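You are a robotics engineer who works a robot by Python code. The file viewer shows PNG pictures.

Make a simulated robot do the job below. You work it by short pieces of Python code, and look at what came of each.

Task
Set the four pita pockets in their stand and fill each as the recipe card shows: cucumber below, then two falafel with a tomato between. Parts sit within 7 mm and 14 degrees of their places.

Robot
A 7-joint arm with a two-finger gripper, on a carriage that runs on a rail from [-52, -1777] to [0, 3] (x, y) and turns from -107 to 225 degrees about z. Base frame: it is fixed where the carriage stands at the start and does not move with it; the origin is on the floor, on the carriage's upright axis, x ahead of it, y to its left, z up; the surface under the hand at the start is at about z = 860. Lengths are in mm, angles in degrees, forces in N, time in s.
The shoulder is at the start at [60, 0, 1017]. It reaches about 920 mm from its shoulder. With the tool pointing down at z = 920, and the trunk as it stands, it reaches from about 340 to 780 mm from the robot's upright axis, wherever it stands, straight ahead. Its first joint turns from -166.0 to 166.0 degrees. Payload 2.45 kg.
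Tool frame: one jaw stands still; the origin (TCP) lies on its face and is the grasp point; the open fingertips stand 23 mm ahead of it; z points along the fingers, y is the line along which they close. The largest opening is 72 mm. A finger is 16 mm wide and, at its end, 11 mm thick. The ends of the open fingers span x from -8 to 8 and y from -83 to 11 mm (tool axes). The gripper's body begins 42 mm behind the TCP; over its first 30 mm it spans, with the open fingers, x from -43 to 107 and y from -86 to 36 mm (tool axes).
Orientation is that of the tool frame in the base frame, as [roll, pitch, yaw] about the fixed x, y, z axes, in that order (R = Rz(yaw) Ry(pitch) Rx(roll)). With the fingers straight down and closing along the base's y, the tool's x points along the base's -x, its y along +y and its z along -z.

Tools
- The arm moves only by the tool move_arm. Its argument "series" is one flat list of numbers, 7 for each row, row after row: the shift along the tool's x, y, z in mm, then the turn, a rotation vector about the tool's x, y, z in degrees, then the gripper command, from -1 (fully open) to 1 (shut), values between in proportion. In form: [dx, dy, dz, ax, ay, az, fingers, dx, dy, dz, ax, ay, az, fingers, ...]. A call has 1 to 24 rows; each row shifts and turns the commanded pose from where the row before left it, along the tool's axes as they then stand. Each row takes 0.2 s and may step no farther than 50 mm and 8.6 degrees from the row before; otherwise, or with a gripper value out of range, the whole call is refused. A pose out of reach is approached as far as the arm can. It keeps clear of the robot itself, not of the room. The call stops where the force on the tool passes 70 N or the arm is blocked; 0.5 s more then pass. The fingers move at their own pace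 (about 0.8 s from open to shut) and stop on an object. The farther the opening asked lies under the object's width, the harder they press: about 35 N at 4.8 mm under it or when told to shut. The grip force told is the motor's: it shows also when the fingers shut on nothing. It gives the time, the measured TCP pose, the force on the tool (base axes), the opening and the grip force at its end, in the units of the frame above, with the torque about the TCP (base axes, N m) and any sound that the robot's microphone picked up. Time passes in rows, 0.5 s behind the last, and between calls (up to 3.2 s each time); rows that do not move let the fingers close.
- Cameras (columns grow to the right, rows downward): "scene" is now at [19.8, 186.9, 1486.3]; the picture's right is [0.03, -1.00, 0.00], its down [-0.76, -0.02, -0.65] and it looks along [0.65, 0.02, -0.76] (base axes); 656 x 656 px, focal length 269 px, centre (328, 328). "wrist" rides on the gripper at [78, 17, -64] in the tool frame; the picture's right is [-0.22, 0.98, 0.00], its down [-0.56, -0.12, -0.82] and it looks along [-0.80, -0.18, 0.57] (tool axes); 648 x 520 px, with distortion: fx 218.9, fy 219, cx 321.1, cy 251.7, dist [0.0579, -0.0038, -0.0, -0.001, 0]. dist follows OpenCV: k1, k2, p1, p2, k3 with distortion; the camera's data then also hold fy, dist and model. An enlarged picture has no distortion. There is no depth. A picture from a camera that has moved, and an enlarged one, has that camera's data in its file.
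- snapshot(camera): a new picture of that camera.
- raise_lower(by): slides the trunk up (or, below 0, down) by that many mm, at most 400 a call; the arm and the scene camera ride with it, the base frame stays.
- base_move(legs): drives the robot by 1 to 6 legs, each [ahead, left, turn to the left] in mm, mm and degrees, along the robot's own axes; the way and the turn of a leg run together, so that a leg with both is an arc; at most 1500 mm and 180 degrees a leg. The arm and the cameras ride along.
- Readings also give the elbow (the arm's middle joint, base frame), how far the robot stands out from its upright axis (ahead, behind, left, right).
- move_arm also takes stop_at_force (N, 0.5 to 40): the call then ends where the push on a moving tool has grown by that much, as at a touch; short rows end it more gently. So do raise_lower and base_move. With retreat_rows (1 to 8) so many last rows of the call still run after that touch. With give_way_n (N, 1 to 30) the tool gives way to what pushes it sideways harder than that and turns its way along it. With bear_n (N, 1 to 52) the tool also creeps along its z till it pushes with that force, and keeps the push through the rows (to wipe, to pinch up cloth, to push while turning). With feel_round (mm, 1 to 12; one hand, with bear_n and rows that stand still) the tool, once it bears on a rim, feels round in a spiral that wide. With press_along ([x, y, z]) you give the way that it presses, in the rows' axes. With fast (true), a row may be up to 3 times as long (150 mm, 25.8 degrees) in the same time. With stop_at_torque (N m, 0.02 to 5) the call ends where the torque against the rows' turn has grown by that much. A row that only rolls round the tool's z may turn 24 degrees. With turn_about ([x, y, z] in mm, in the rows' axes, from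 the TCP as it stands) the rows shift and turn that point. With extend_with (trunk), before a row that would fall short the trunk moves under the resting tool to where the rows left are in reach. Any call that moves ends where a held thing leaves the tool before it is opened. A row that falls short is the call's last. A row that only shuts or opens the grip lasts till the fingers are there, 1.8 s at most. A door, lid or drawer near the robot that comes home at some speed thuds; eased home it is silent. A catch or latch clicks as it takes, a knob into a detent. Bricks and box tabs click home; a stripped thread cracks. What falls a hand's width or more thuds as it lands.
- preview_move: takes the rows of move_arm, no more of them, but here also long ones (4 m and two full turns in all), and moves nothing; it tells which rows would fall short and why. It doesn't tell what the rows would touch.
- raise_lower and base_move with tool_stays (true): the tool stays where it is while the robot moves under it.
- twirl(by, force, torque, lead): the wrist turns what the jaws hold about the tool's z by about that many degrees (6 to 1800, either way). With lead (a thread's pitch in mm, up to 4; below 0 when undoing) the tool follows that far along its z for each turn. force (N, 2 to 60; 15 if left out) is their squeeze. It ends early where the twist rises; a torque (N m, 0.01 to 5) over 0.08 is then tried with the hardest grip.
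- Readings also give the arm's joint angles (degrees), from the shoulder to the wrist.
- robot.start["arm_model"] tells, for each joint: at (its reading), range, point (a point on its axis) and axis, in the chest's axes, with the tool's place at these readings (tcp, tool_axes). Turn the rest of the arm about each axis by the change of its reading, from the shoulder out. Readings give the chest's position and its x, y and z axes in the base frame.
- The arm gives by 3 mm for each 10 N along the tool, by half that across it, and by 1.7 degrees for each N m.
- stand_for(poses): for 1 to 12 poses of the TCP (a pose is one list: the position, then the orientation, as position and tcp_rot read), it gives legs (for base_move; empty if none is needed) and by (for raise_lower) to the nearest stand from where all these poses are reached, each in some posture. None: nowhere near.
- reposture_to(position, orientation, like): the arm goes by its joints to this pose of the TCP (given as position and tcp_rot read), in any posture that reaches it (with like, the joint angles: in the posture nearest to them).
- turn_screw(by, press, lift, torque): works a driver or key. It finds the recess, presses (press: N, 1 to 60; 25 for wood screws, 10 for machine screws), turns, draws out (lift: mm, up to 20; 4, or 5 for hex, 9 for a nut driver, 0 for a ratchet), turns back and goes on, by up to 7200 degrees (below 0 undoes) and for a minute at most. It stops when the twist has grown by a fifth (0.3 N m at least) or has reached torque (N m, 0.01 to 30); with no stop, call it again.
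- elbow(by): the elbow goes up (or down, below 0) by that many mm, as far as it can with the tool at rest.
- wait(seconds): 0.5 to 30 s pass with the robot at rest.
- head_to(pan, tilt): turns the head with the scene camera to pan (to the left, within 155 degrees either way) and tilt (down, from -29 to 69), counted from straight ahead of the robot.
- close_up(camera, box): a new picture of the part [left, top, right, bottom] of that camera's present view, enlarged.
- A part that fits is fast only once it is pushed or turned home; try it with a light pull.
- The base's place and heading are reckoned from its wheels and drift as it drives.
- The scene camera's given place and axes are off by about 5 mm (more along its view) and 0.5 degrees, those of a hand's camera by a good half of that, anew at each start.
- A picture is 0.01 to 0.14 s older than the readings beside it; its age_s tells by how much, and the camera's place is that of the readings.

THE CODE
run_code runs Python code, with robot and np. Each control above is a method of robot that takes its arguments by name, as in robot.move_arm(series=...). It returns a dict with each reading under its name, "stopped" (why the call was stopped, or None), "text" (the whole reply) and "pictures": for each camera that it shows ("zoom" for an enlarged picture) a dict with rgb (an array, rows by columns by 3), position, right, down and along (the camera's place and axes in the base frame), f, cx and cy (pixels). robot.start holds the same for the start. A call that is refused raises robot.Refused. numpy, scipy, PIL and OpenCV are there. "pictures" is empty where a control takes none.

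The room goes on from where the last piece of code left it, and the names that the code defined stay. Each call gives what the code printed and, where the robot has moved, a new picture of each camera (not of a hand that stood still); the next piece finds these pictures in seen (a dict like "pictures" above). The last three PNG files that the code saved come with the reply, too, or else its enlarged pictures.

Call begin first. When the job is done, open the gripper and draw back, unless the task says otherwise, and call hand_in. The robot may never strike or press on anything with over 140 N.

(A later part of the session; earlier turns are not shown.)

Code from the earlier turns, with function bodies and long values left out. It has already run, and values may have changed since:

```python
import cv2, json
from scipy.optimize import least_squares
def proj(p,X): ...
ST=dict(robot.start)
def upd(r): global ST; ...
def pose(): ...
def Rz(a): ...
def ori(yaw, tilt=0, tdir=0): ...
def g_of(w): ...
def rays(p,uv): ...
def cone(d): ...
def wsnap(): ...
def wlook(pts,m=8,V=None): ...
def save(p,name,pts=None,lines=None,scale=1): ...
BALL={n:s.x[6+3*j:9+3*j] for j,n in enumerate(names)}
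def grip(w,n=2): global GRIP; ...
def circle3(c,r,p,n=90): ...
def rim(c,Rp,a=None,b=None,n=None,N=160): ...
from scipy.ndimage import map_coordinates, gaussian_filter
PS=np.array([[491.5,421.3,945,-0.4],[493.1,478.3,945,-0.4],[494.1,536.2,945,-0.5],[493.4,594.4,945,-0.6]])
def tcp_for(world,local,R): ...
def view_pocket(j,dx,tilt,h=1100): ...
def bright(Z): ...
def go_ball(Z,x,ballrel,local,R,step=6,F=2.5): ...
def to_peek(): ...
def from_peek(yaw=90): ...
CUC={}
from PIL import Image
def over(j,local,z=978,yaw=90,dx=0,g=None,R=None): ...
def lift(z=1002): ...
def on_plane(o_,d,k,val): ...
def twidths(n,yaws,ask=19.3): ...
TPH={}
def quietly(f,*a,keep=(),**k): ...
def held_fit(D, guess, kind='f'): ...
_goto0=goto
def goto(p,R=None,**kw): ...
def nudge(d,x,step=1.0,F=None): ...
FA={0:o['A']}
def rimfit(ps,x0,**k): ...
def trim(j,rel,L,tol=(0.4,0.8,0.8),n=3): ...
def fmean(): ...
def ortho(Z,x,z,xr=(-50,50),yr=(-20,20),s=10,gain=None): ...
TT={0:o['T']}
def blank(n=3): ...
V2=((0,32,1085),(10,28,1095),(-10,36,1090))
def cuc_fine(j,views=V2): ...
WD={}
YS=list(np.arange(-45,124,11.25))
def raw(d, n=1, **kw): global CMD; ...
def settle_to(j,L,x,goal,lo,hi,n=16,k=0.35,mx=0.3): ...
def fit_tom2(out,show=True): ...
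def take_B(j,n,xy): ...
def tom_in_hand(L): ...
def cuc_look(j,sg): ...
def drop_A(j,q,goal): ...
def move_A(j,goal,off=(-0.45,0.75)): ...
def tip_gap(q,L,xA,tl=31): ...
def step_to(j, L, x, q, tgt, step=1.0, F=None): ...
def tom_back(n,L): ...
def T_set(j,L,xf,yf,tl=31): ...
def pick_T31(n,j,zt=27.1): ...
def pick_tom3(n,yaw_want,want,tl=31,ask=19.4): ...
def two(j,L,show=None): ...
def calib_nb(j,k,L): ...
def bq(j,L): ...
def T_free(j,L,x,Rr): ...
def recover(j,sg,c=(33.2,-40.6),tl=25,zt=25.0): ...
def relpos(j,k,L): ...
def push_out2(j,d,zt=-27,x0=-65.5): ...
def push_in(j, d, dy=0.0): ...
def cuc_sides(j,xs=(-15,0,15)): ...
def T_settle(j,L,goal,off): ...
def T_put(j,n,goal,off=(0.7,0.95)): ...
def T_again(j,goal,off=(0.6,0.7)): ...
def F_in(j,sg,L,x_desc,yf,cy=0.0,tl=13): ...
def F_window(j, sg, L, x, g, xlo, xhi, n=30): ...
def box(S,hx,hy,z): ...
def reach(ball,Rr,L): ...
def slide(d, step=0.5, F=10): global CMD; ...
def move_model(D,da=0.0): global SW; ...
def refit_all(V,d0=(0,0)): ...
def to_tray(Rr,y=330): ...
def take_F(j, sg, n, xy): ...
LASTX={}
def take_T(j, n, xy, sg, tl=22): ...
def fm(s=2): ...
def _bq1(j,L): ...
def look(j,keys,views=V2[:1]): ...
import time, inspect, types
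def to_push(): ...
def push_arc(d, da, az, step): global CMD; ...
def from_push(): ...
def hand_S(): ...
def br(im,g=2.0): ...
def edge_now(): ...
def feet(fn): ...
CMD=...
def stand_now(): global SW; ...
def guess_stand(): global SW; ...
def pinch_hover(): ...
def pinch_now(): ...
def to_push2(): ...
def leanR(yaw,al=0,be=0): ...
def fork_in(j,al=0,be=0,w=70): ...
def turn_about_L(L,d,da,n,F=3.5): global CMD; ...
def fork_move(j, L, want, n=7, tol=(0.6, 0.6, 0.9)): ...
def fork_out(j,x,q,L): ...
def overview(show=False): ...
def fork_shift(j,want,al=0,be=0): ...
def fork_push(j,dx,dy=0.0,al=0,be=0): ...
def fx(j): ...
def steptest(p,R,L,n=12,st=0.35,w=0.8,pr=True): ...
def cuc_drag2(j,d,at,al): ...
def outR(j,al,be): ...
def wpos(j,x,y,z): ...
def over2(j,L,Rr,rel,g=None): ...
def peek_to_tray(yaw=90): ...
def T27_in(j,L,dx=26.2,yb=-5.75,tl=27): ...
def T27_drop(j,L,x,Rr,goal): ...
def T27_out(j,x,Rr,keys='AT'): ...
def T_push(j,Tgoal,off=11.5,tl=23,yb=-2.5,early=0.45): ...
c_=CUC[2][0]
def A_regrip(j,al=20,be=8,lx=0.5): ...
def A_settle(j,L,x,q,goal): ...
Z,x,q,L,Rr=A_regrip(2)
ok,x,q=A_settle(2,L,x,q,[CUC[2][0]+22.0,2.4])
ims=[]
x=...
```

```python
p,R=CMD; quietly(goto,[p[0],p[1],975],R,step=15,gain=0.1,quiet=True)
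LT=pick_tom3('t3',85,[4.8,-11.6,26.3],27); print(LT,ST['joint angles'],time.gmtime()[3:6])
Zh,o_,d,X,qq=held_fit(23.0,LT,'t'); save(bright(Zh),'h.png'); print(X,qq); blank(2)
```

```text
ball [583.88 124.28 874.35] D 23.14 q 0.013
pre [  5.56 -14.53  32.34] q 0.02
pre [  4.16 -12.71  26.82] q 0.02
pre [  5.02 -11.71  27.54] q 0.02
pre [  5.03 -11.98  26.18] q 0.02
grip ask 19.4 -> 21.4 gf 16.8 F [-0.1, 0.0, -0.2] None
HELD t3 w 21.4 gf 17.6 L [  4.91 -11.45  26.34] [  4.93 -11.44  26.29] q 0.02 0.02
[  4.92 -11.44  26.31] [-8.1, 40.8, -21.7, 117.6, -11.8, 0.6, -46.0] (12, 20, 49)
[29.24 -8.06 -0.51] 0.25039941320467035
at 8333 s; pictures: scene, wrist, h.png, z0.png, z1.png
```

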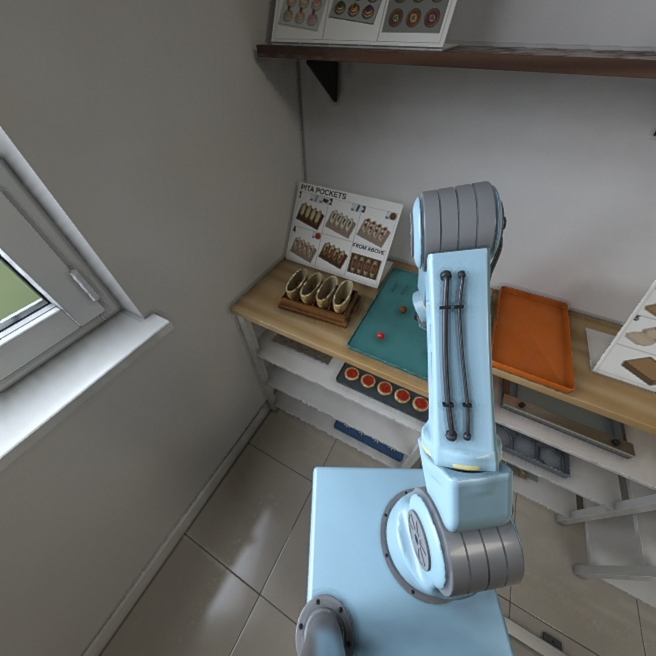

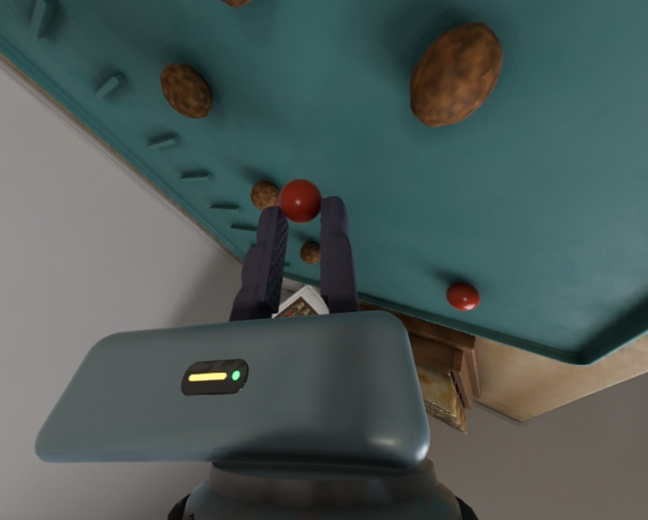

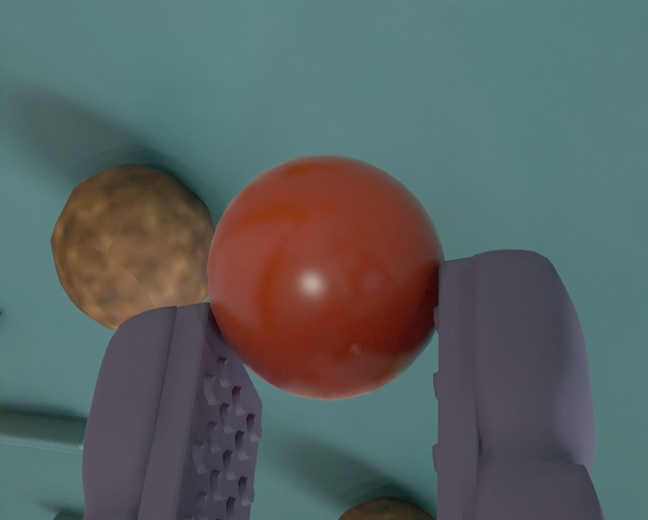

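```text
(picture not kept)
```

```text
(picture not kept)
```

```python
j=2; L=np.array([4.9,-11.3,26.3]); p,R=CMD; quietly(goto,[p[0]+10,p[1]+30,1000],R,step=15,gain=0.1,quiet=True); print(ST['joint angles'])
Z,x,q,Rr,goal=T27_in(j,L,dx=26.0); x,q=T27_drop(j,L,x,Rr,goal); TT[j]=np.array([q[0]-0.3,q[1]+0.6,0,0]); o=T27_out(j,x,Rr); print('top-bq',TT[j][:2]-q[:2],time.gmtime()[3:6])
```

```text
[-10.9, 33.8, -21.5, 112.2, -15.7, 15.4, -49.5]
goal [ -2.82  -5.75 -35.4 ] tip gap 1.30
at [ -6.87  -5.78 -22.07]
at [ -5.28  -5.61 -28.74]
at [ -4.14  -5.9  -33.09] yaw 2.3 
at [ -3.26  -5.52 -35.15] yaw 2.3 
[ 0.7  0.8 -0.6] [-35.5, 61.2, -18.9, 66.1, -18.4, 43.1, -44.5] 18.2 (217, 0.16432765634253998)
   [ -3.26  -5.52 -35.13] yaw 2.3
True [ -3.26  -5.52 -35.13] gap 1.74
released at [ -3.25  -5.52 -35.13]
pocket 2 A x 24.06 y 2.58 yaw -0 q 0.78 (sd 0.00)  T x 1.42 y -5.71 yaw 0 q 0.22 (sd 0.07)
cucumber [1.28 1.23]
top-bq [ 4.68 -0.19] (12, 23, 15)
at 8365 s; pictures: scene, wrist, pita.png, top.png
```

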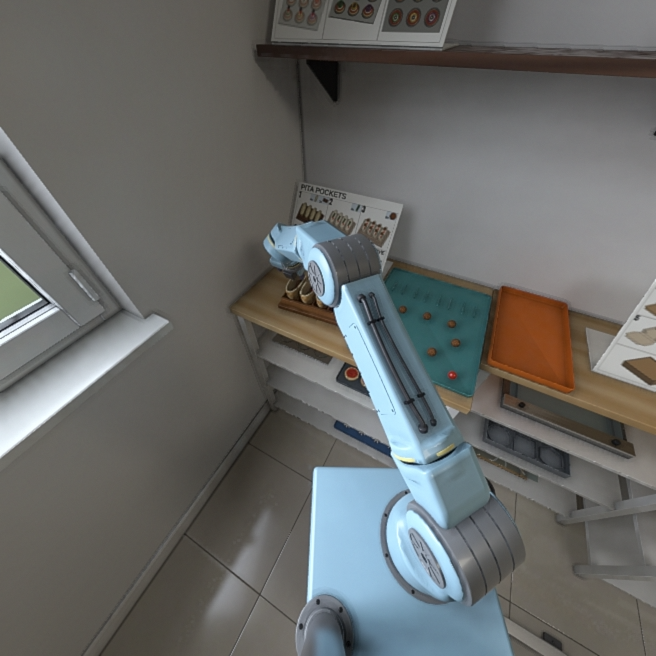

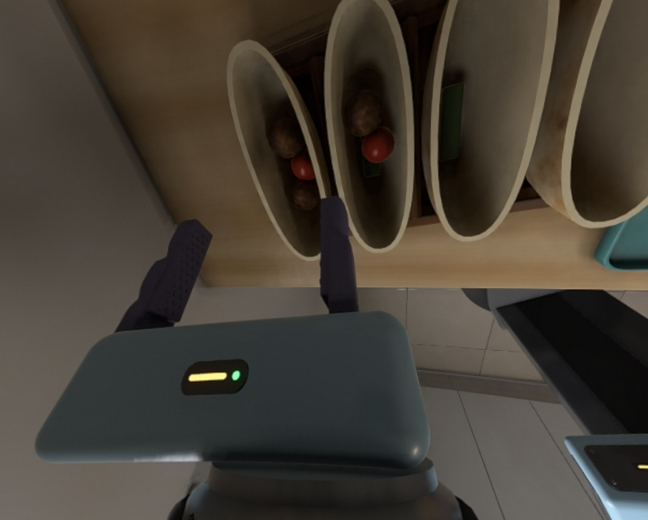

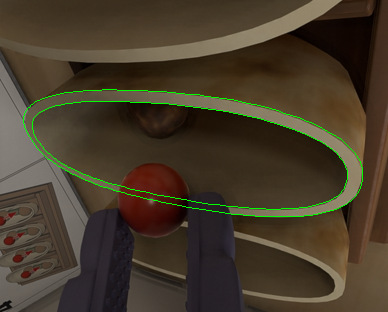

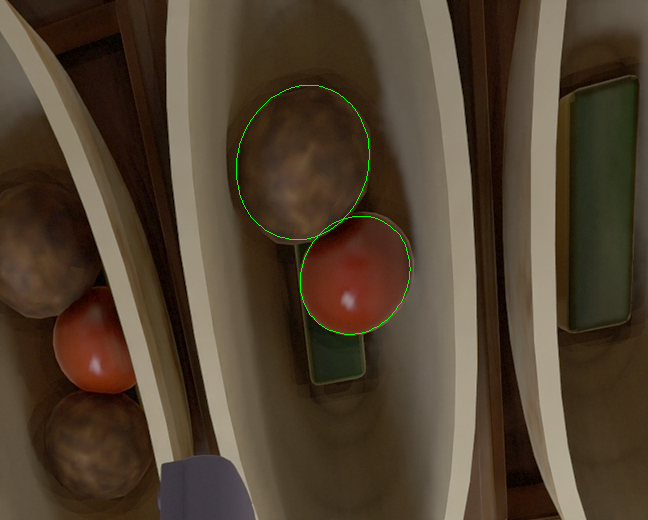

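```python
def view_free(j,dx,dy,tilt,h):
    R=ori(180,tilt,10); t=tcp_for([PS[j,0]+dx,PS[j,1]+dy,h],[84,18,-65],R)
    goto(t,R,gain=0.15,g=g_of(72),quiet=True); upd(robot.wait(seconds=0.6))
    V=wsnap(); Z=wlook(rim(PS[j,:3],Rz(PS[j,3])),4,V); x=rimfit([Z],PS[j],free=(0,1,2,3),rng=(4,3,2,1.2,0.8),verbose=False); return V,x
def tom_ray(V,x,c):
    b=x[:3]+Rz(x[3])@c; Z=wlook(circle3(b,17,V),1,V); a=cv2.GaussianBlur(Z['rgb'].astype(np.float32),(0,0),1.5); red=(a[...,0]-a[...,1])/(a[...,0]+a[...,1]+8)
    o=np.array(Z['position']); d=b-o; D=np.linalg.norm(d); d/=D; u=np.cross(d,[0,1,0]); u/=np.linalg.norm(u); v=np.cross(d,u); P=[]
    rs=np.arange(8.5,14.5,0.05)
    for t in np.radians(np.arange(0,360,4)):
        e=u*np.cos(t)+v*np.sin(t); uv=proj(Z,b+rs[:,None]*e); pr=map_coordinates(red,[uv[:,1],uv[:,0]],order=1); g=np.gradient(pr); i=np.argmin(g[6:-6])+6
        if pr[:10].mean()-pr[-10:].mean()>0.14: P.append(b+rs[i]*e)
    Q=np.array(P)-b; Q=np.c_[Q@u,Q@v]; s=least_squares(lambda w:np.linalg.norm(Q-w,axis=1)-RT_,[0,0],loss='cauchy',f_scale=0.1); s3=least_squares(lambda w:np.linalg.norm(Q-w[:2],axis=1)-w[2],[*s.x,11.5],loss='cauchy',f_scale=0.1)
    w=s3.x[:2] if len(Q)>60 else s.x; p=b+u*w[0]+v*w[1]; Rp=Rz(x[3]); dd=Rp.T@(p-o); return Rp.T@(o-x[:3]),dd/np.linalg.norm(dd),len(Q),s3.x[2],np.median(np.abs(s3.fun))
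RT_=11.5
def tom_stereo(j):
    obs=[]
    for dx,dy,tl,h in ((0,0,32,1085),(55,0,24,1090),(-45,0,46,1105),(0,48,30,1085),(0,-25,32,1085)):
        V,x=quietly(view_free,j,dx,dy,tl,h); o,d,n,r,res=tom_ray(V,x,np.r_[TT[j][:2],-38.3]); obs.append((o,d)); print('  ',on_plane(o,d,2,-38.3)[:2],n,'r %.2f res %.2f'%(r,res))
    A=sum(np.eye(3)-np.outer(d,d) for o,d in obs); b=sum((np.eye(3)-np.outer(d,d))@o for o,d in obs); X=np.linalg.solve(A,b); print(j,'tomato',X); return X
X2=tom_stereo(2); X3=tom_stereo(3); blank(3)
```

```text
[ 1.46 -5.68] 88 r 11.73 res 0.15
   [ 1.28 -5.73] 83 r 11.61 res 0.15
   [ 1.77 -5.72] 83 r 11.79 res 0.13
   [ 1.54 -5.74] 90 r 11.77 res 0.10
   [ 1.53 -5.82] 85 r 11.70 res 0.17
2 tomato [  1.53  -5.71 -37.81]
   [ 0.53 -5.55] 89 r 11.65 res 0.17
at [566.1 621.9 997.9] err [-4.24  0.35 -0.34] aerr [ 0.25 -0.29 -0.16] F [0.1, 0.9, -0.1] w 72.0 gf 0.0 stop None J [ -28   77    2   15  -43   84 -148]
  !! out of reach, approached as far as the arm can: row 2 (row 2: the arm is stretched; short by 3.0 mm and 1.0 degrees)

Traceback (most recent call last):
  File "code437", line 18, in tom_stereo
    V,x=quietly(view_free,j,dx,dy,tl,h); o,d,n,r,res=tom_ray(V,x,np.r_[TT[j][:2],-38.3]); obs.append((o,d)); print('  ',on_plane(o,d,2,-38.3)[:2],n,'r %.2f res %.2f'%(r,res))
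        ~~~~~~~^^^^^^^^^^^^^^^^^^^^^^^^
  File "code177", line 6, in quietly
    with contextlib.redirect_stdout(s): r=f(*a,**k)
                                          ~^^^^^^^^
  File "code437", line 3, in view_free
    goto(t,R,gain=0.15,g=g_of(72),quiet=True); upd(robot.wait(seconds=0.6))
    ~~~~^^^^^^^^^^^^^^^^^^^^^^^^^^^^^^^^^^^^^
  File "code183", line 9, in goto
    assert r['elbow'][2]>1150 and abs(r['joint angles'][6])<168,'odd posture'
           ^^^^^^^^^^^^^^^^^^^^^^^^^^^^^^^^^^^^^^^^^^^^^^^^^^^^
AssertionError: odd posture
at 8375 s; pictures: scene, wrist, 13621_zoom.png, 13625_zoom.png, 13626_zoom.png
```

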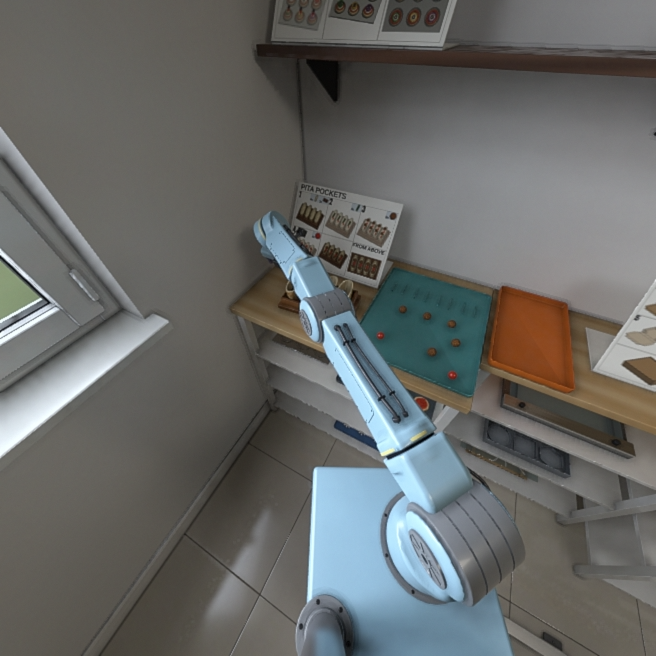

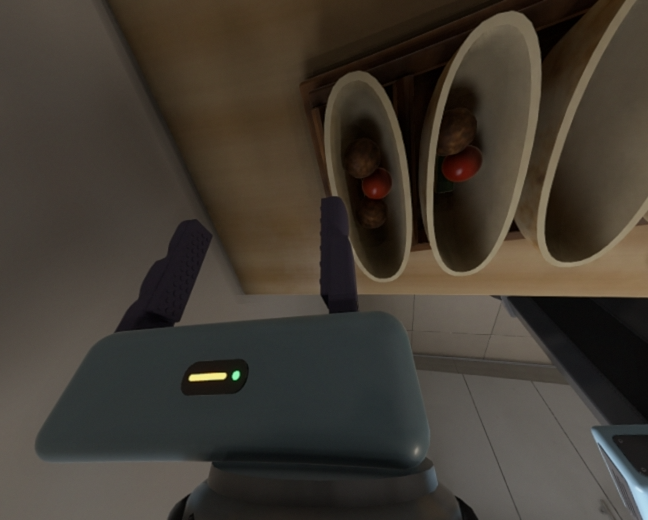

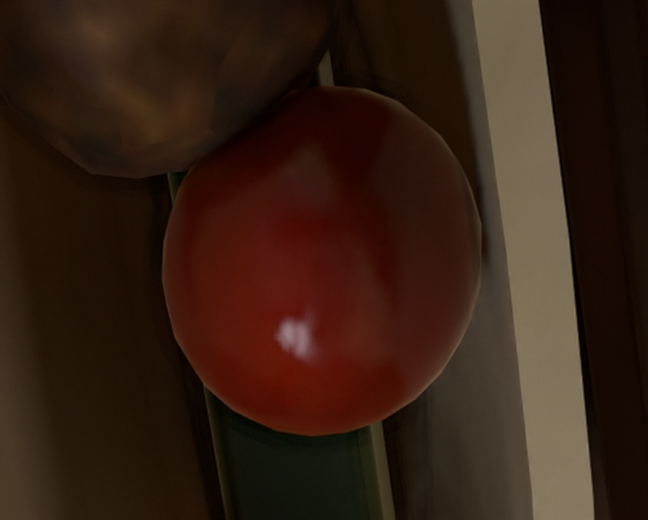

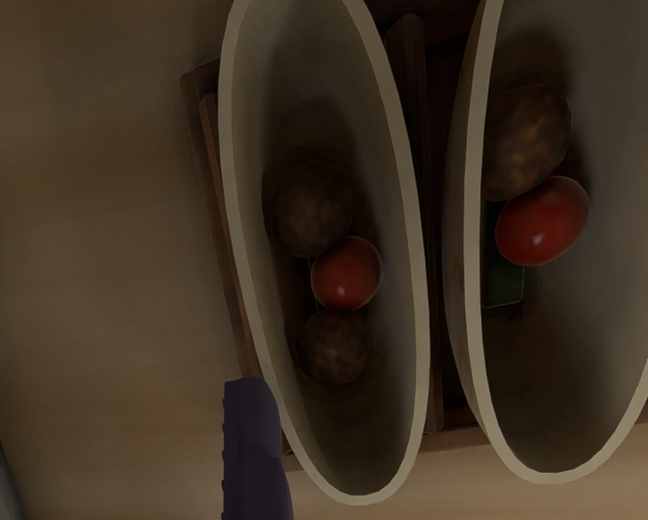

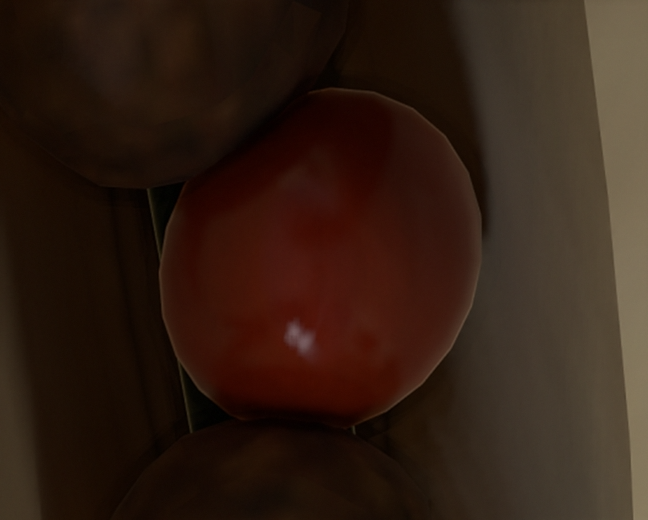

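```python
p,R=pose(); CMD=(p,R); r=_goto0(p+[-35,-35,5],R,step=10,gain=0.1); print(r['elbow'])
def tom_outline(V,x,c):
    b=x[:3]+Rz(x[3])@c; Z=wlook(circle3(b,15.5,V),1,V); a=cv2.GaussianBlur(Z['rgb'].astype(np.float32),(0,0),1.2); red=(a[...,0]-a[...,1])/(a[...,0]+a[...,1]+8)
    o=np.array(Z['position']); d=b-o; d/=np.linalg.norm(d); u=np.cross(Rz(x[3])[:,1],-d); u/=np.linalg.norm(u); v=np.cross(-d,u); rs=np.arange(9.5,13.8,0.02); out=[]
    for t in np.radians(np.arange(0,360,1.)):
        uv=proj(Z,b+rs[:,None]*(u*np.cos(t)+v*np.sin(t))); pr=map_coordinates(red,[uv[:,1],uv[:,0]],order=1); hi,lo=pr[20:45].mean(),pr[-25:].mean()
        m=np.nonzero(pr>(hi+lo)/2)[0]; out.append(rs[m[-1]] if hi-lo>0.14 and len(m) else np.nan)
    return np.array(out),Z
VS=((0,-5,32,1085),(22,-5,30,1085),(-45,-5,46,1105),(-20,22,38,1090))
OUT={}
for j in (3,2):
    obs=[]
    for i,v in enumerate(VS):
        V,x=quietly(view_free,j,*v); o,d,n,r,res=tom_ray(V,x,np.r_[TT[j][:2],-38.3]); obs.append((o,d)); c=on_plane(o,d,2,-38.3); print('  ',c[:2],n,'r %.2f res %.2f'%(r,res))
        OUT[j,i]=tom_outline(V,x,c)
    A=sum(np.eye(3)-np.outer(d,d) for o,d in obs); b=sum((np.eye(3)-np.outer(d,d))@o for o,d in obs); print(j,np.linalg.solve(A,b))
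im=np.full((4*170,1080,3),255,np.uint8)
for k,key in enumerate(((3,0),(2,0),(3,2),(2,2))):
    r_=OUT[key][0]; cv2.putText(im,str(key),(5,k*170+15),0,0.5,(0,0,0)); cv2.line(im,(0,k*170+85),(1080,k*170+85),(200,200,200))
    for t in range(360):
        if np.isfinite(r_[t]): cv2.circle(im,(t*3,int(k*170+85-(r_[t]-11.6)*120)),1,(200,0,0),-1)
Image.fromarray(im).save('a.png'); Image.fromarray(np.concatenate([br(OUT[3,0][1]['rgb']),br(OUT[2,0][1]['rgb'])],1)).save('b.png'); blank(1)
```

```text
at [ 531.7  586.1 1003. ] err [ 0.6 -0.8  0.1] aerr [-0.  -0.2  0. ] F [0.3, 0.4, -1.0] w 72.0 gf 0.1 stop None J [ -28   58    3   55  -41   60 -130]
[276.5, 316.5, 1259.1]
   [ 0.53 -5.55] 89 r 11.65 res 0.09
   [ 0.56 -5.49] 89 r 11.59 res 0.18
   [ 0.7  -5.48] 81 r 11.55 res 0.16
   [ 0.53 -5.2 ] 90 r 11.79 res 0.16
3 [  0.59  -5.44 -38.44]
   [ 1.54 -5.71] 90 r 11.75 res 0.19
   [ 1.56 -5.8 ] 86 r 11.78 res 0.13
   [ 1.76 -5.71] 83 r 11.80 res 0.15
   [ 1.55 -5.62] 90 r 11.78 res 0.08
2 [  1.59  -5.7  -38.05]
at 8388 s; pictures: scene, wrist, a.png, b.png, z0.png
```

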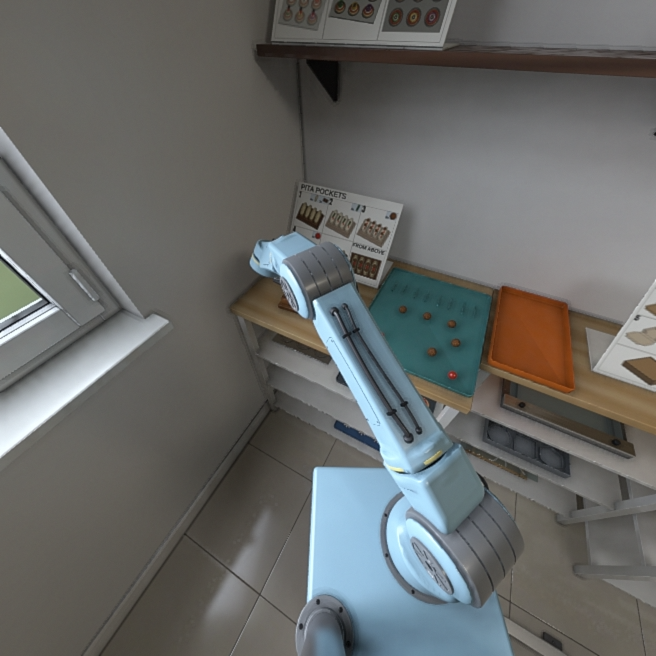

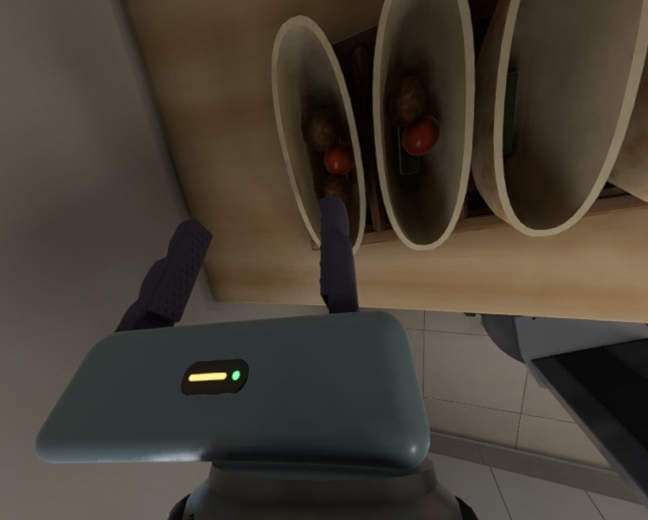

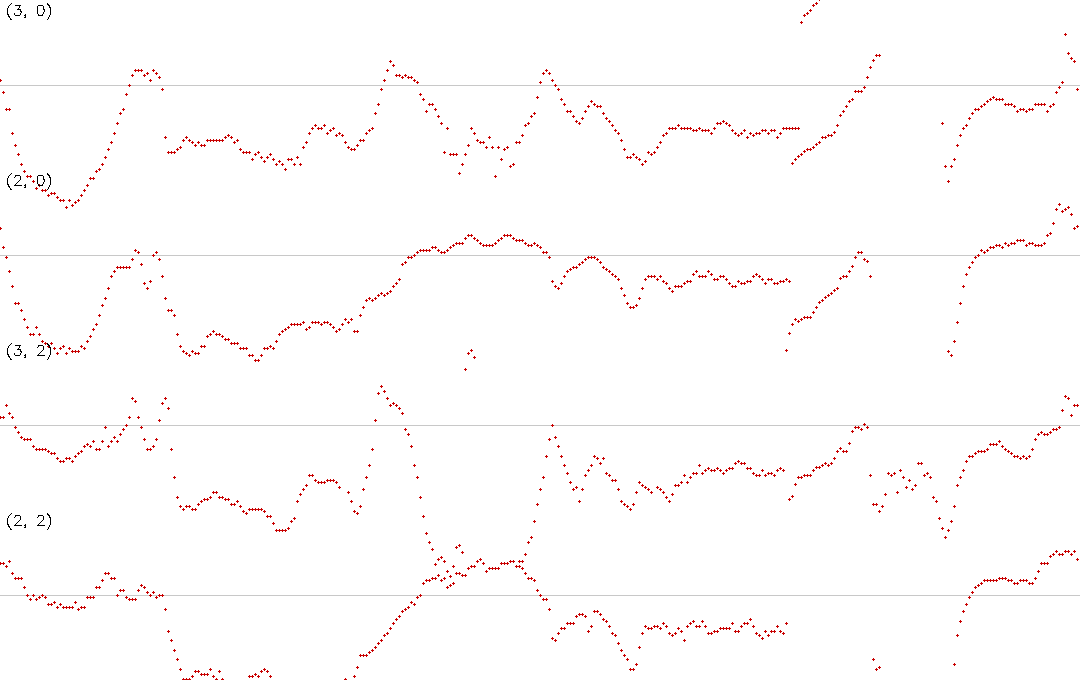

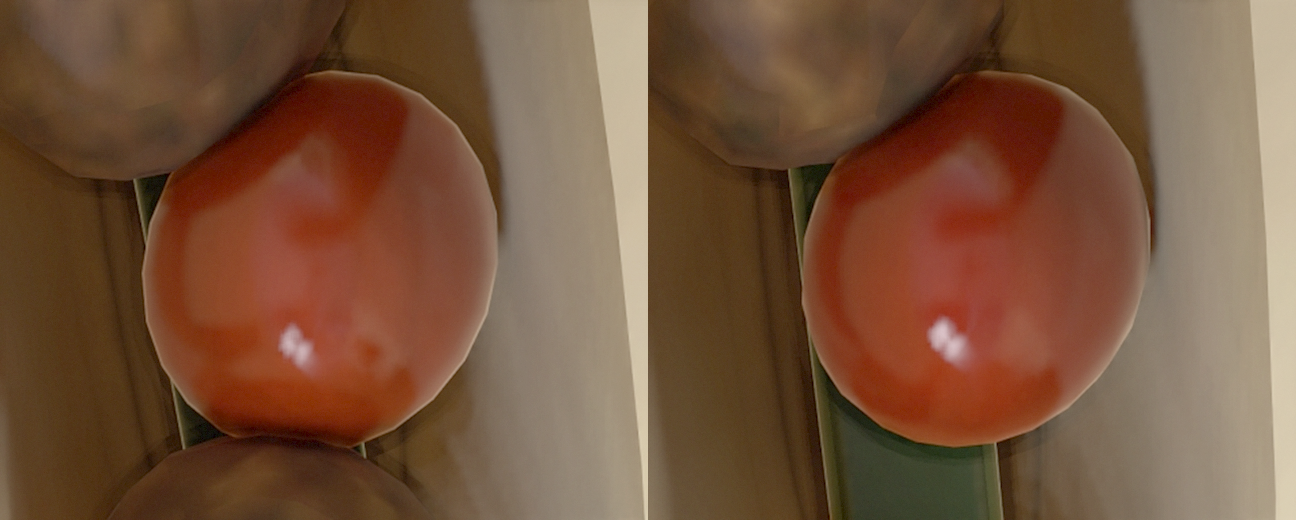

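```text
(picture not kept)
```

```python
j=2; Z,x=quietly(view_pocket,j,*V2[0]); PS[j,:2]=x[:2]; PS[j,3]=x[3]; LASTX.clear(); quietly(from_peek,90)
Rr=leanR(PS[j,3],18,0); L=np.array([0,7.5,23.]); xs=TT[j][0]+1.2; yb=-6.5
Z,x=quietly(over,j,L,R=Rr,dx=xs-2,z=985,g=g_of(2)); r=quietly(go_ball,Z,x,[xs+1,yb,-10],L,Rr,step=6); assert not r['stopped']
Z,x,q=quietly(trim,j,[xs+3.0,yb,-18],L,tol=(0.7,0.7,1.2),n=2); print(q); Z,x,q=step_to(j,L,x,q,[xs+2.4,yb,-21.8],step=0.7); f0=fm(1.5); print(f0)
qc=None
for it in range(20):
    raw(Rz(x[3])@np.array([-0.3,0.03,-0.3])); upd(robot.wait(seconds=0.5)); f=fm(1.0)-f0; Z,x,q=bq(j,L); print('  ',q,f)
    if f[2]>1.1 or q[2]<-24.7: qc=q.copy(); break
blank(3)
```

```text
[  5.64  -6.51 -17.36]
at [  4.44  -5.92 -21.4 ] yaw 2.2 
[ 1.2 -0.3 -0.6]
   [  4.53  -5.86 -22.38] [-2.   1.2  1. ]
   [  4.1   -4.98 -22.34] [-3.3 -0.2  0.3]
   [  4.1   -4.98 -22.34] [-2.6  0.1  0.6]
   [  3.63  -5.45 -23.08] [-2.5  0.4  1.4]
at 8409 s; pictures: scene, wrist, z0.png, z1.png, z2.png
```

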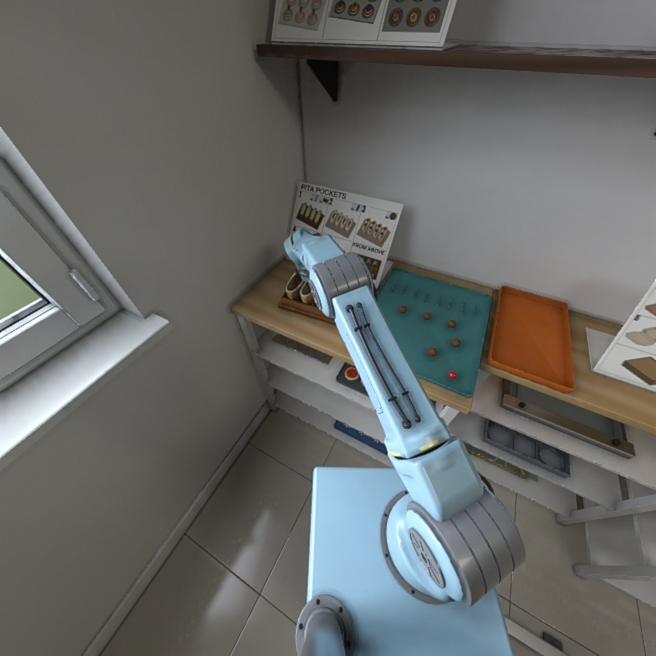

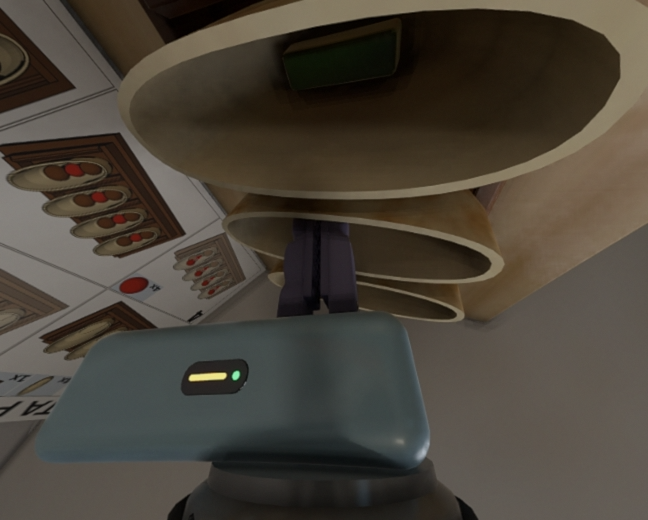

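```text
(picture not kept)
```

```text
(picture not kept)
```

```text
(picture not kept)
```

```python
nudge([0,0,3.5],x,step=0.8); L=np.array([0,11,23.]); Rr=leanR(PS[j,3],23,0); Z,x,q=bq(j,L); print(q)
c=CMD[0]+CMD[1]@L; quietly(goto,tcp_for(c+Rz(x[3])@np.array([5.3-q[0],-6.5-q[1],0.5]),L,Rr),Rr,step=2,astep=1.5,gain=0,quiet=True); upd(robot.wait(seconds=0.6))
Z,x,q=bq(j,L); print(q); Z,x,q=step_to(j,L,x,q,[5.4,-6.5,-23.2],step=0.6)
g=np.array([5.2,-6.5,-24.9]); Z,x,q,ok=settle_to(j,L,x,g,g-[1.0,1.2,0.5],g+[0.9,1.2,0.25],n=16,k=0.35,mx=0.3); print(ok); assert ok
for it in range(30):
    raw(Rz(x[3])@np.array([-0.6,0.05,np.clip((-24.9-q[2])*0.15,-0.1,0.1)]),n=2); Z,x,q=bq(j,L); print('  ',q,ST['wrist_force'])
    if q[0]<-3.6: break
nudge([-0.5,0,4],x,step=0.6); nudge([-6,0,25],x,step=6); quietly(lift); quietly(to_peek); TT[j][0]=-2; o=look(j,'AT',V2[:2]); print(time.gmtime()[3:6])
```

```text
[  0.39  -5.27 -20.88]
[  4.05  -7.16 -20.55]
at [  6.12  -6.34 -22.83] yaw 2.0 
   [  6.13  -6.35 -22.82] yaw 2.0
   [  6.13  -6.36 -22.81] yaw 2.0
   [  6.12  -6.29 -23.91] yaw 2.0
   [  5.05  -6.75 -23.9 ] yaw 2.2
   [  5.07  -6.78 -23.88] yaw 2.1
   [  5.07  -6.8  -23.88] yaw 2.1
   [  5.52  -6.47 -24.2 ] yaw 2.1
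   [  5.48  -6.29 -25.33] yaw 2.3
True
   [  4.13  -5.98 -24.09] [0.2, -0.3, -1.1]
   [  3.87  -6.66 -24.72] [0.0, 0.2, 0.3]
   [  3.28  -6.46 -25.23] [-0.8, 0.5, 0.8]
   [  3.23  -6.48 -25.21] [0.1, 0.6, 0.7]
   [  1.89  -5.62 -25.23] [-0.3, -0.6, 1.6]
   [  1.87  -5.57 -25.32] [-0.1, -0.4, 2.5]
   [  0.64  -6.28 -24.94] [0.5, -0.1, 0.7]
   [  0.76  -6.21 -24.96] [0.1, -0.9, 0.7]
   [ -0.18  -6.16 -25.13] [-0.2, 0.5, 2.0]
   [ -0.65  -5.67 -25.11] [-0.1, 0.9, 2.5]
   [ -1.85  -6.1  -25.03] [0.3, 0.3, 2.7]
   [ -1.79  -6.09 -25.01] [0.4, 0.8, 3.0]
   [ -3.49  -3.31 -26.55] [0.2, -0.3, 2.1]
   [ -3.68  -6.09 -24.98] [1.4, 0.6, 1.2]
pocket 2 A x 22.87 y 2.65 yaw -0 q 0.78 (sd 0.03)  T x -5.56 y -5.24 yaw 0 q 0.27 (sd 0.07)
(12, 32, 45)
at 8439 s; pictures: scene, wrist, top.png
```

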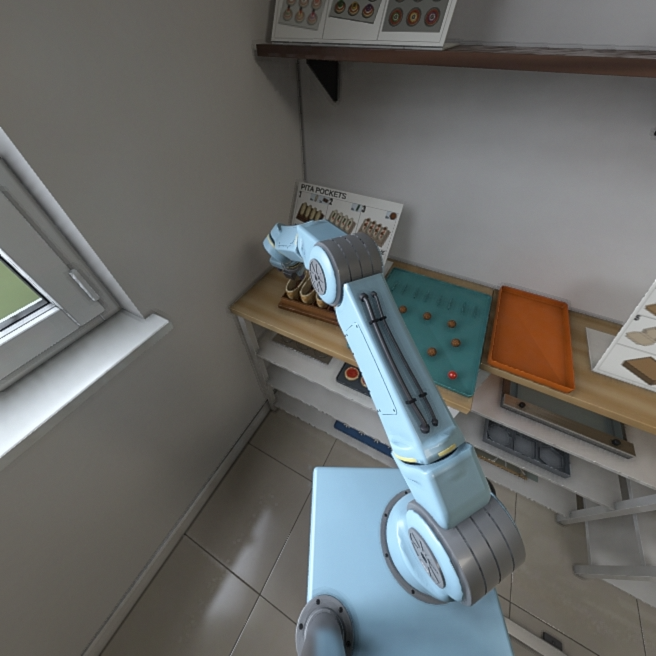

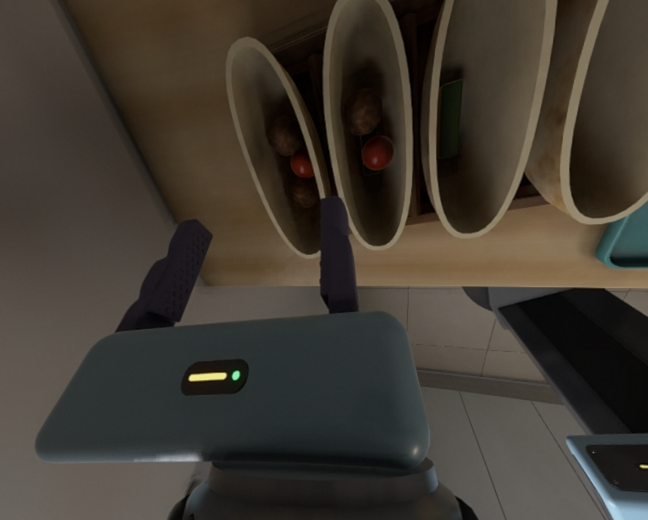

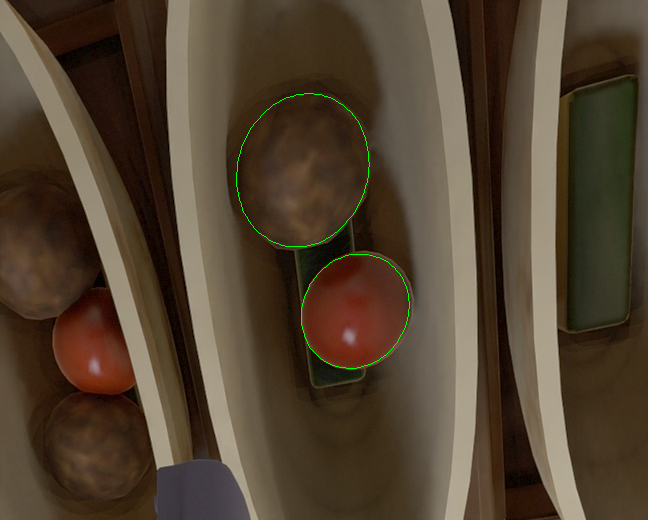

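```python
print(cuc_look(2,-1)); obs=[]
for i,v in enumerate(VS):
    V,x=quietly(view_free,2,v[0]-5,*v[1:]); o,d,n,r,res=tom_ray(V,x,np.r_[TT[2][:2],-38.3]); obs.append((o,d)); c=on_plane(o,d,2,-38.3); print('  ',c[:2],n,'r %.2f res %.2f'%(r,res)); OUT[22,i]=tom_outline(V,x,c)
A=sum(np.eye(3)-np.outer(d,d) for o,d in obs); b=sum((np.eye(3)-np.outer(d,d))@o for o,d in obs); print(np.linalg.solve(A,b))
def edge_im(Z):
    a=cv2.GaussianBlur(Z['rgb'].astype(np.float32),(0,0),1.0); g=np.log(a+6); m=np.sqrt((cv2.Sobel(g,-1,1,0)**2+cv2.Sobel(g,-1,0,1)**2).sum(2)); return np.repeat(np.clip(m*260,0,255).astype(np.uint8)[...,None],3,2)
Image.fromarray(np.concatenate([br(OUT[3,0][1]['rgb']),br(OUT[22,0][1]['rgb'])],1)).save('b.png')
Image.fromarray(np.concatenate([edge_im(OUT[k,0][1])[40:480,110:550] for k in (3,2,22)],1)).save('a.png'); blank(1)
```

```text
[ 0.53 -5.32]
   [-5.56 -5.54] 88 r 11.67 res 0.23
   [-5.65 -5.37] 86 r 11.73 res 0.17
   [-5.41 -5.12] 88 r 11.77 res 0.17
   [-5.51 -5.19] 90 r 11.73 res 0.12
[ -5.55  -5.29 -37.98]
at 8446 s; pictures: scene, wrist, b.png, a.png, z0.png
```

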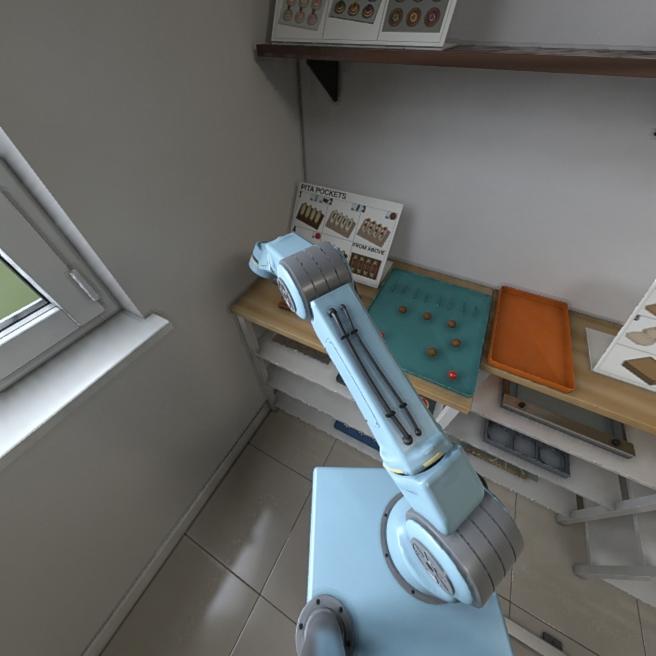

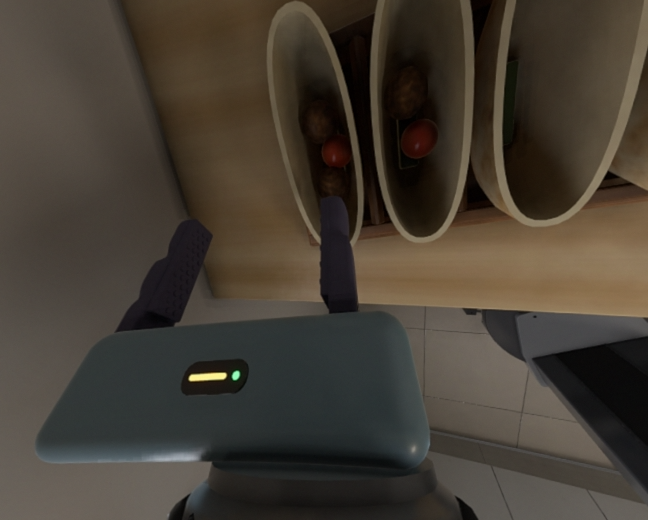

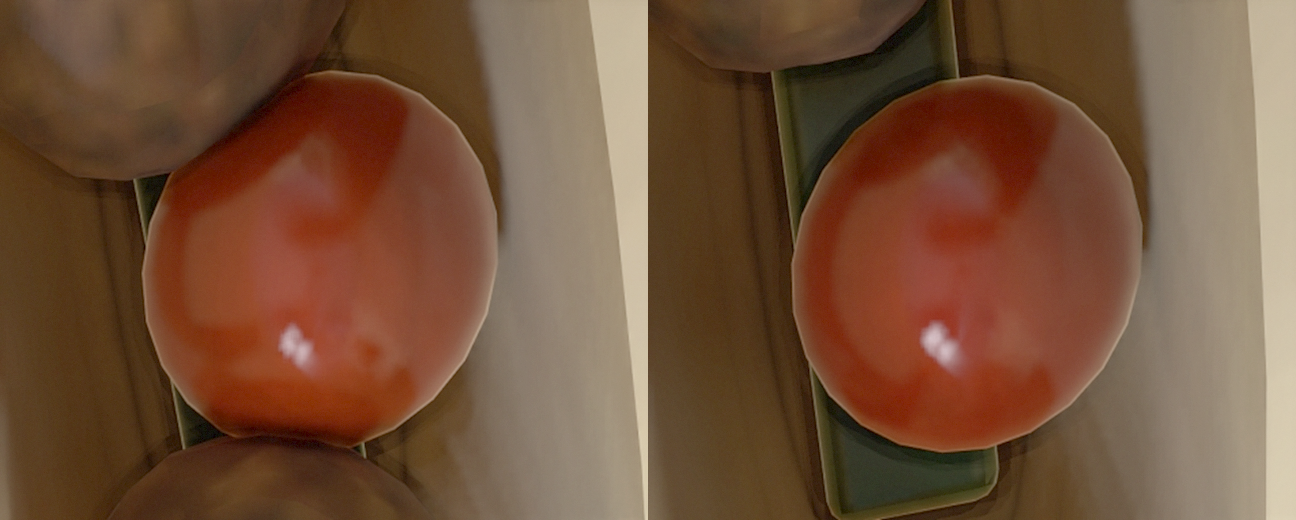

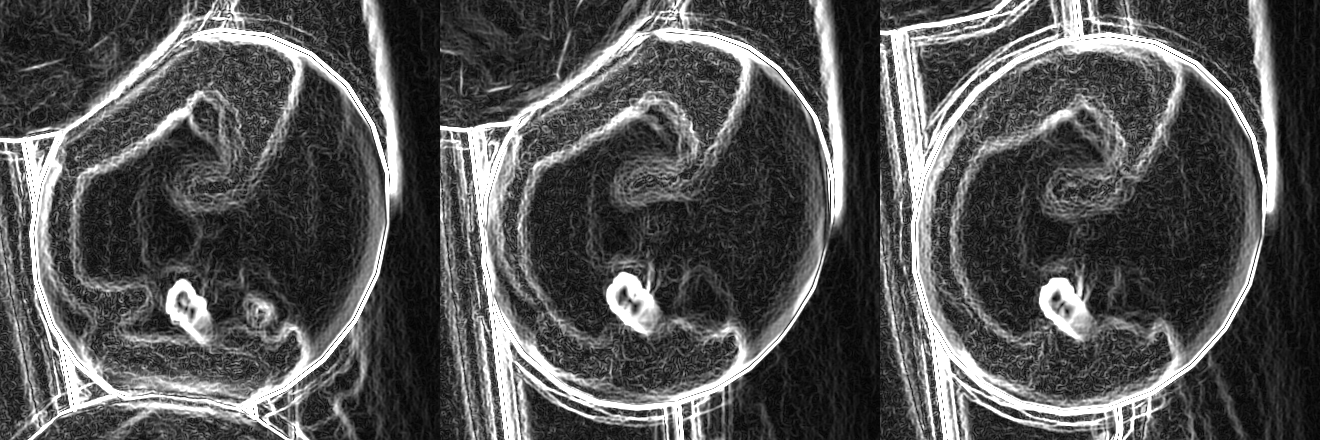

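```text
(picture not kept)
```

```python
from scipy.ndimage import gaussian_filter1d
def ripple(Z):
    a=cv2.GaussianBlur(Z['rgb'].astype(np.float32),(0,0),1.0); red=(a[...,0]-a[...,1])/(a[...,0]+a[...,1]+8)
    m=cv2.morphologyEx((cv2.GaussianBlur(red,(0,0),2)>0.27).astype(np.uint8),cv2.MORPH_OPEN,np.ones((9,9))); n,lab,st,c=cv2.connectedComponentsWithStats(m); i=1+np.argmax(st[1:,4])
    cs,_=cv2.findContours((lab==i).astype(np.uint8),cv2.RETR_EXTERNAL,cv2.CHAIN_APPROX_NONE); d,am_,q=cone(rays(Z,max(cs,key=len)[:,0]))
    o=np.array(Z['position']); D=11.5/np.sin(am_); b=o+d*D; u=np.cross([0,1,0],-d); u/=np.linalg.norm(u); v=np.cross(-d,u); rs=np.arange(10.6,12.7,0.01); g=np.log(a+6); r_=[]
    th=np.radians(np.arange(0,360,0.5))
    for t in th:
        uv=proj(Z,b+rs[:,None]*(u*np.cos(t)+v*np.sin(t))); pr=np.stack([map_coordinates(g[...,k],[uv[:,1],uv[:,0]],order=1) for k in range(3)])
        e=-gaussian_filter1d(pr[0]-0.3*pr[1],5,order=1); r_.append(rs[np.argmax(e[10:-10])+10])
    r_=np.array(r_); h=np.clip(r_-gaussian_filter1d(r_,24,mode='wrap'),-0.12,0.12)
    sp=np.abs(np.fft.rfft(h)); N=14+np.argmax(sp[14:40]); z=gaussian_filter1d((h*np.cos(N*th)),24,mode='wrap')+1j*gaussian_filter1d((h*np.sin(N*th)),24,mode='wrap')
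    print('N',N,'amp(um) by 30deg',(np.abs(z[::60])*2000).round().astype(int),'phase',np.degrees(np.angle(z[::60])).round().astype(int)); return h
H=[ripple(OUT[k][1]) for k in ((3,0),(2,0),(22,0),(3,2),(22,2))]
im=np.full((len(H)*110,1440,3),255,np.uint8)
for k,h in enumerate(H): cv2.polylines(im,[np.c_[np.arange(720)*2,k*110+55-h*400].astype(np.int32)],False,(200,0,0))
Image.fromarray(im).save('a.png')
```

```text
N 21 amp(um) by 30deg [83 82 38 33 26 58 37 37 10  5 13 76] phase [   1  -32  -31 -109  -31  -42   56  166   48   36   82  -63]
N 14 amp(um) by 30deg [ 51  91  49  28  69  57 109   4  23  84  55 103] phase [-145  -81  112  -16    6  -77  -46   22  -75    7  -72 -148]
N 24 amp(um) by 30deg [38 40 21 29 51 39 35 41 40 36 40 39] phase [ 55  55  36  96 144 132 132 129 119  87  70  53]
N 15 amp(um) by 30deg [62 76 51 59 13 39 48 76 83 70 57 43] phase [ 158 -105  177  178 -153  -58 -166  152 -100  -15  114 -149]
N 24 amp(um) by 30deg [38 41 50 40 58 38 33 41 42 44 42 37] phase [ 63  39  24  80 112 140 135 115 120  92 103  82]
at 8446 s; pictures: a.png
```

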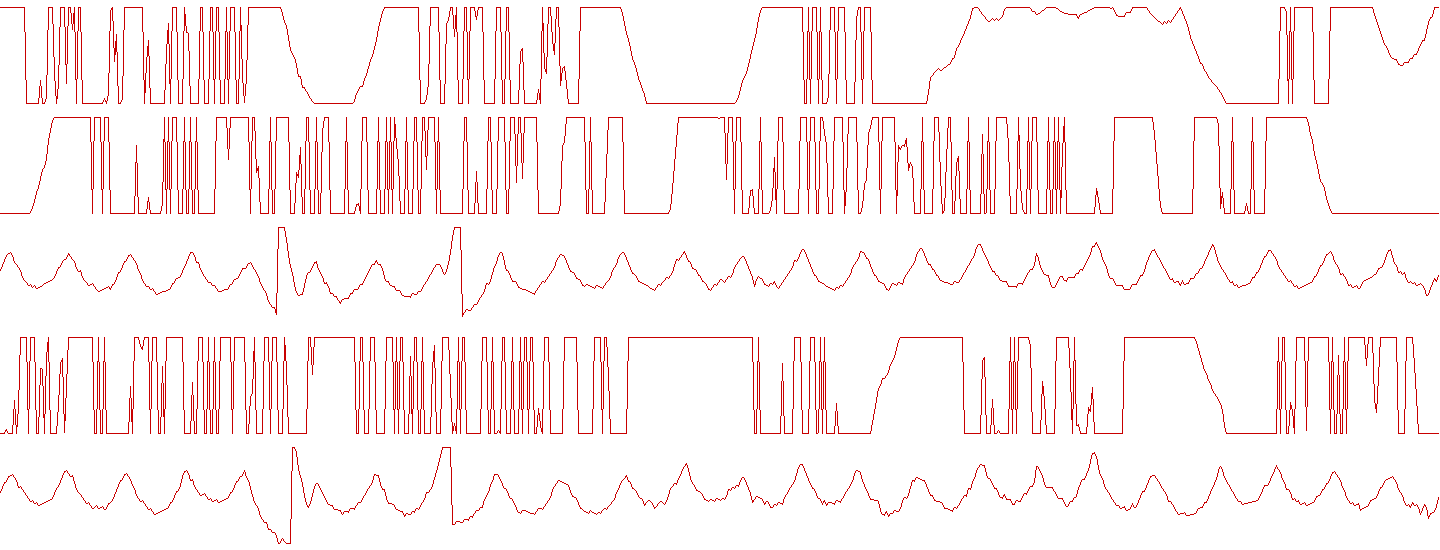

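```python
def ripple2(Z):
    a=cv2.GaussianBlur(Z['rgb'].astype(np.float32),(0,0),1.0); g=np.log(a+6); o=np.array(Z['position']); d=rays(Z,np.array([[324.,260.]]))[0]; d=d/np.linalg.norm(d); b=o+d*(o[2]-906)/-d[2]
    th=np.radians(np.arange(0,360,0.5)); w=np.zeros(3); w[2]=11.6
    for hw in (1.6,0.5):
        u=np.cross([0,1,0],-d); u/=np.linalg.norm(u); v=np.cross(-d,u); rs=np.arange(w[2]-hw,w[2]+hw,0.01); r_=[]
        for t in th:
            uv=proj(Z,b+rs[:,None]*(u*np.cos(t)+v*np.sin(t))); pr=np.stack([map_coordinates(g[...,k],[uv[:,1],uv[:,0]],order=1) for k in range(2)])
            e=-gaussian_filter1d(pr[0]-0.3*pr[1],5,order=1); r_.append(rs[np.argmax(e[8:-8])+8])
        r_=np.array(r_); Q=np.c_[r_*np.cos(th),r_*np.sin(th)]; w=least_squares(lambda w:np.linalg.norm(Q-w[:2],axis=1)-w[2],[0,0,11.6],loss='cauchy',f_scale=0.08).x
        if hw>1: b=b+u*w[0]+v*w[1]
    return np.clip(np.linalg.norm(Q-w[:2],axis=1)-w[2],-0.2,0.2)
def show_ripples(Zs,fn='a.png'):
    im=np.full((len(Zs)*130,1440,3),255,np.uint8)
    for k,Z in enumerate(Zs): cv2.polylines(im,[np.c_[np.arange(720)*2,k*130+65-ripple2(Z)*300].astype(np.int32)],False,(200,0,0))
    Image.fromarray(im).save(fn)
show_ripples([OUT[k][1] for k in ((3,0),(2,0),(22,0))])
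```

```text
at 8446 s; pictures: a.png
```

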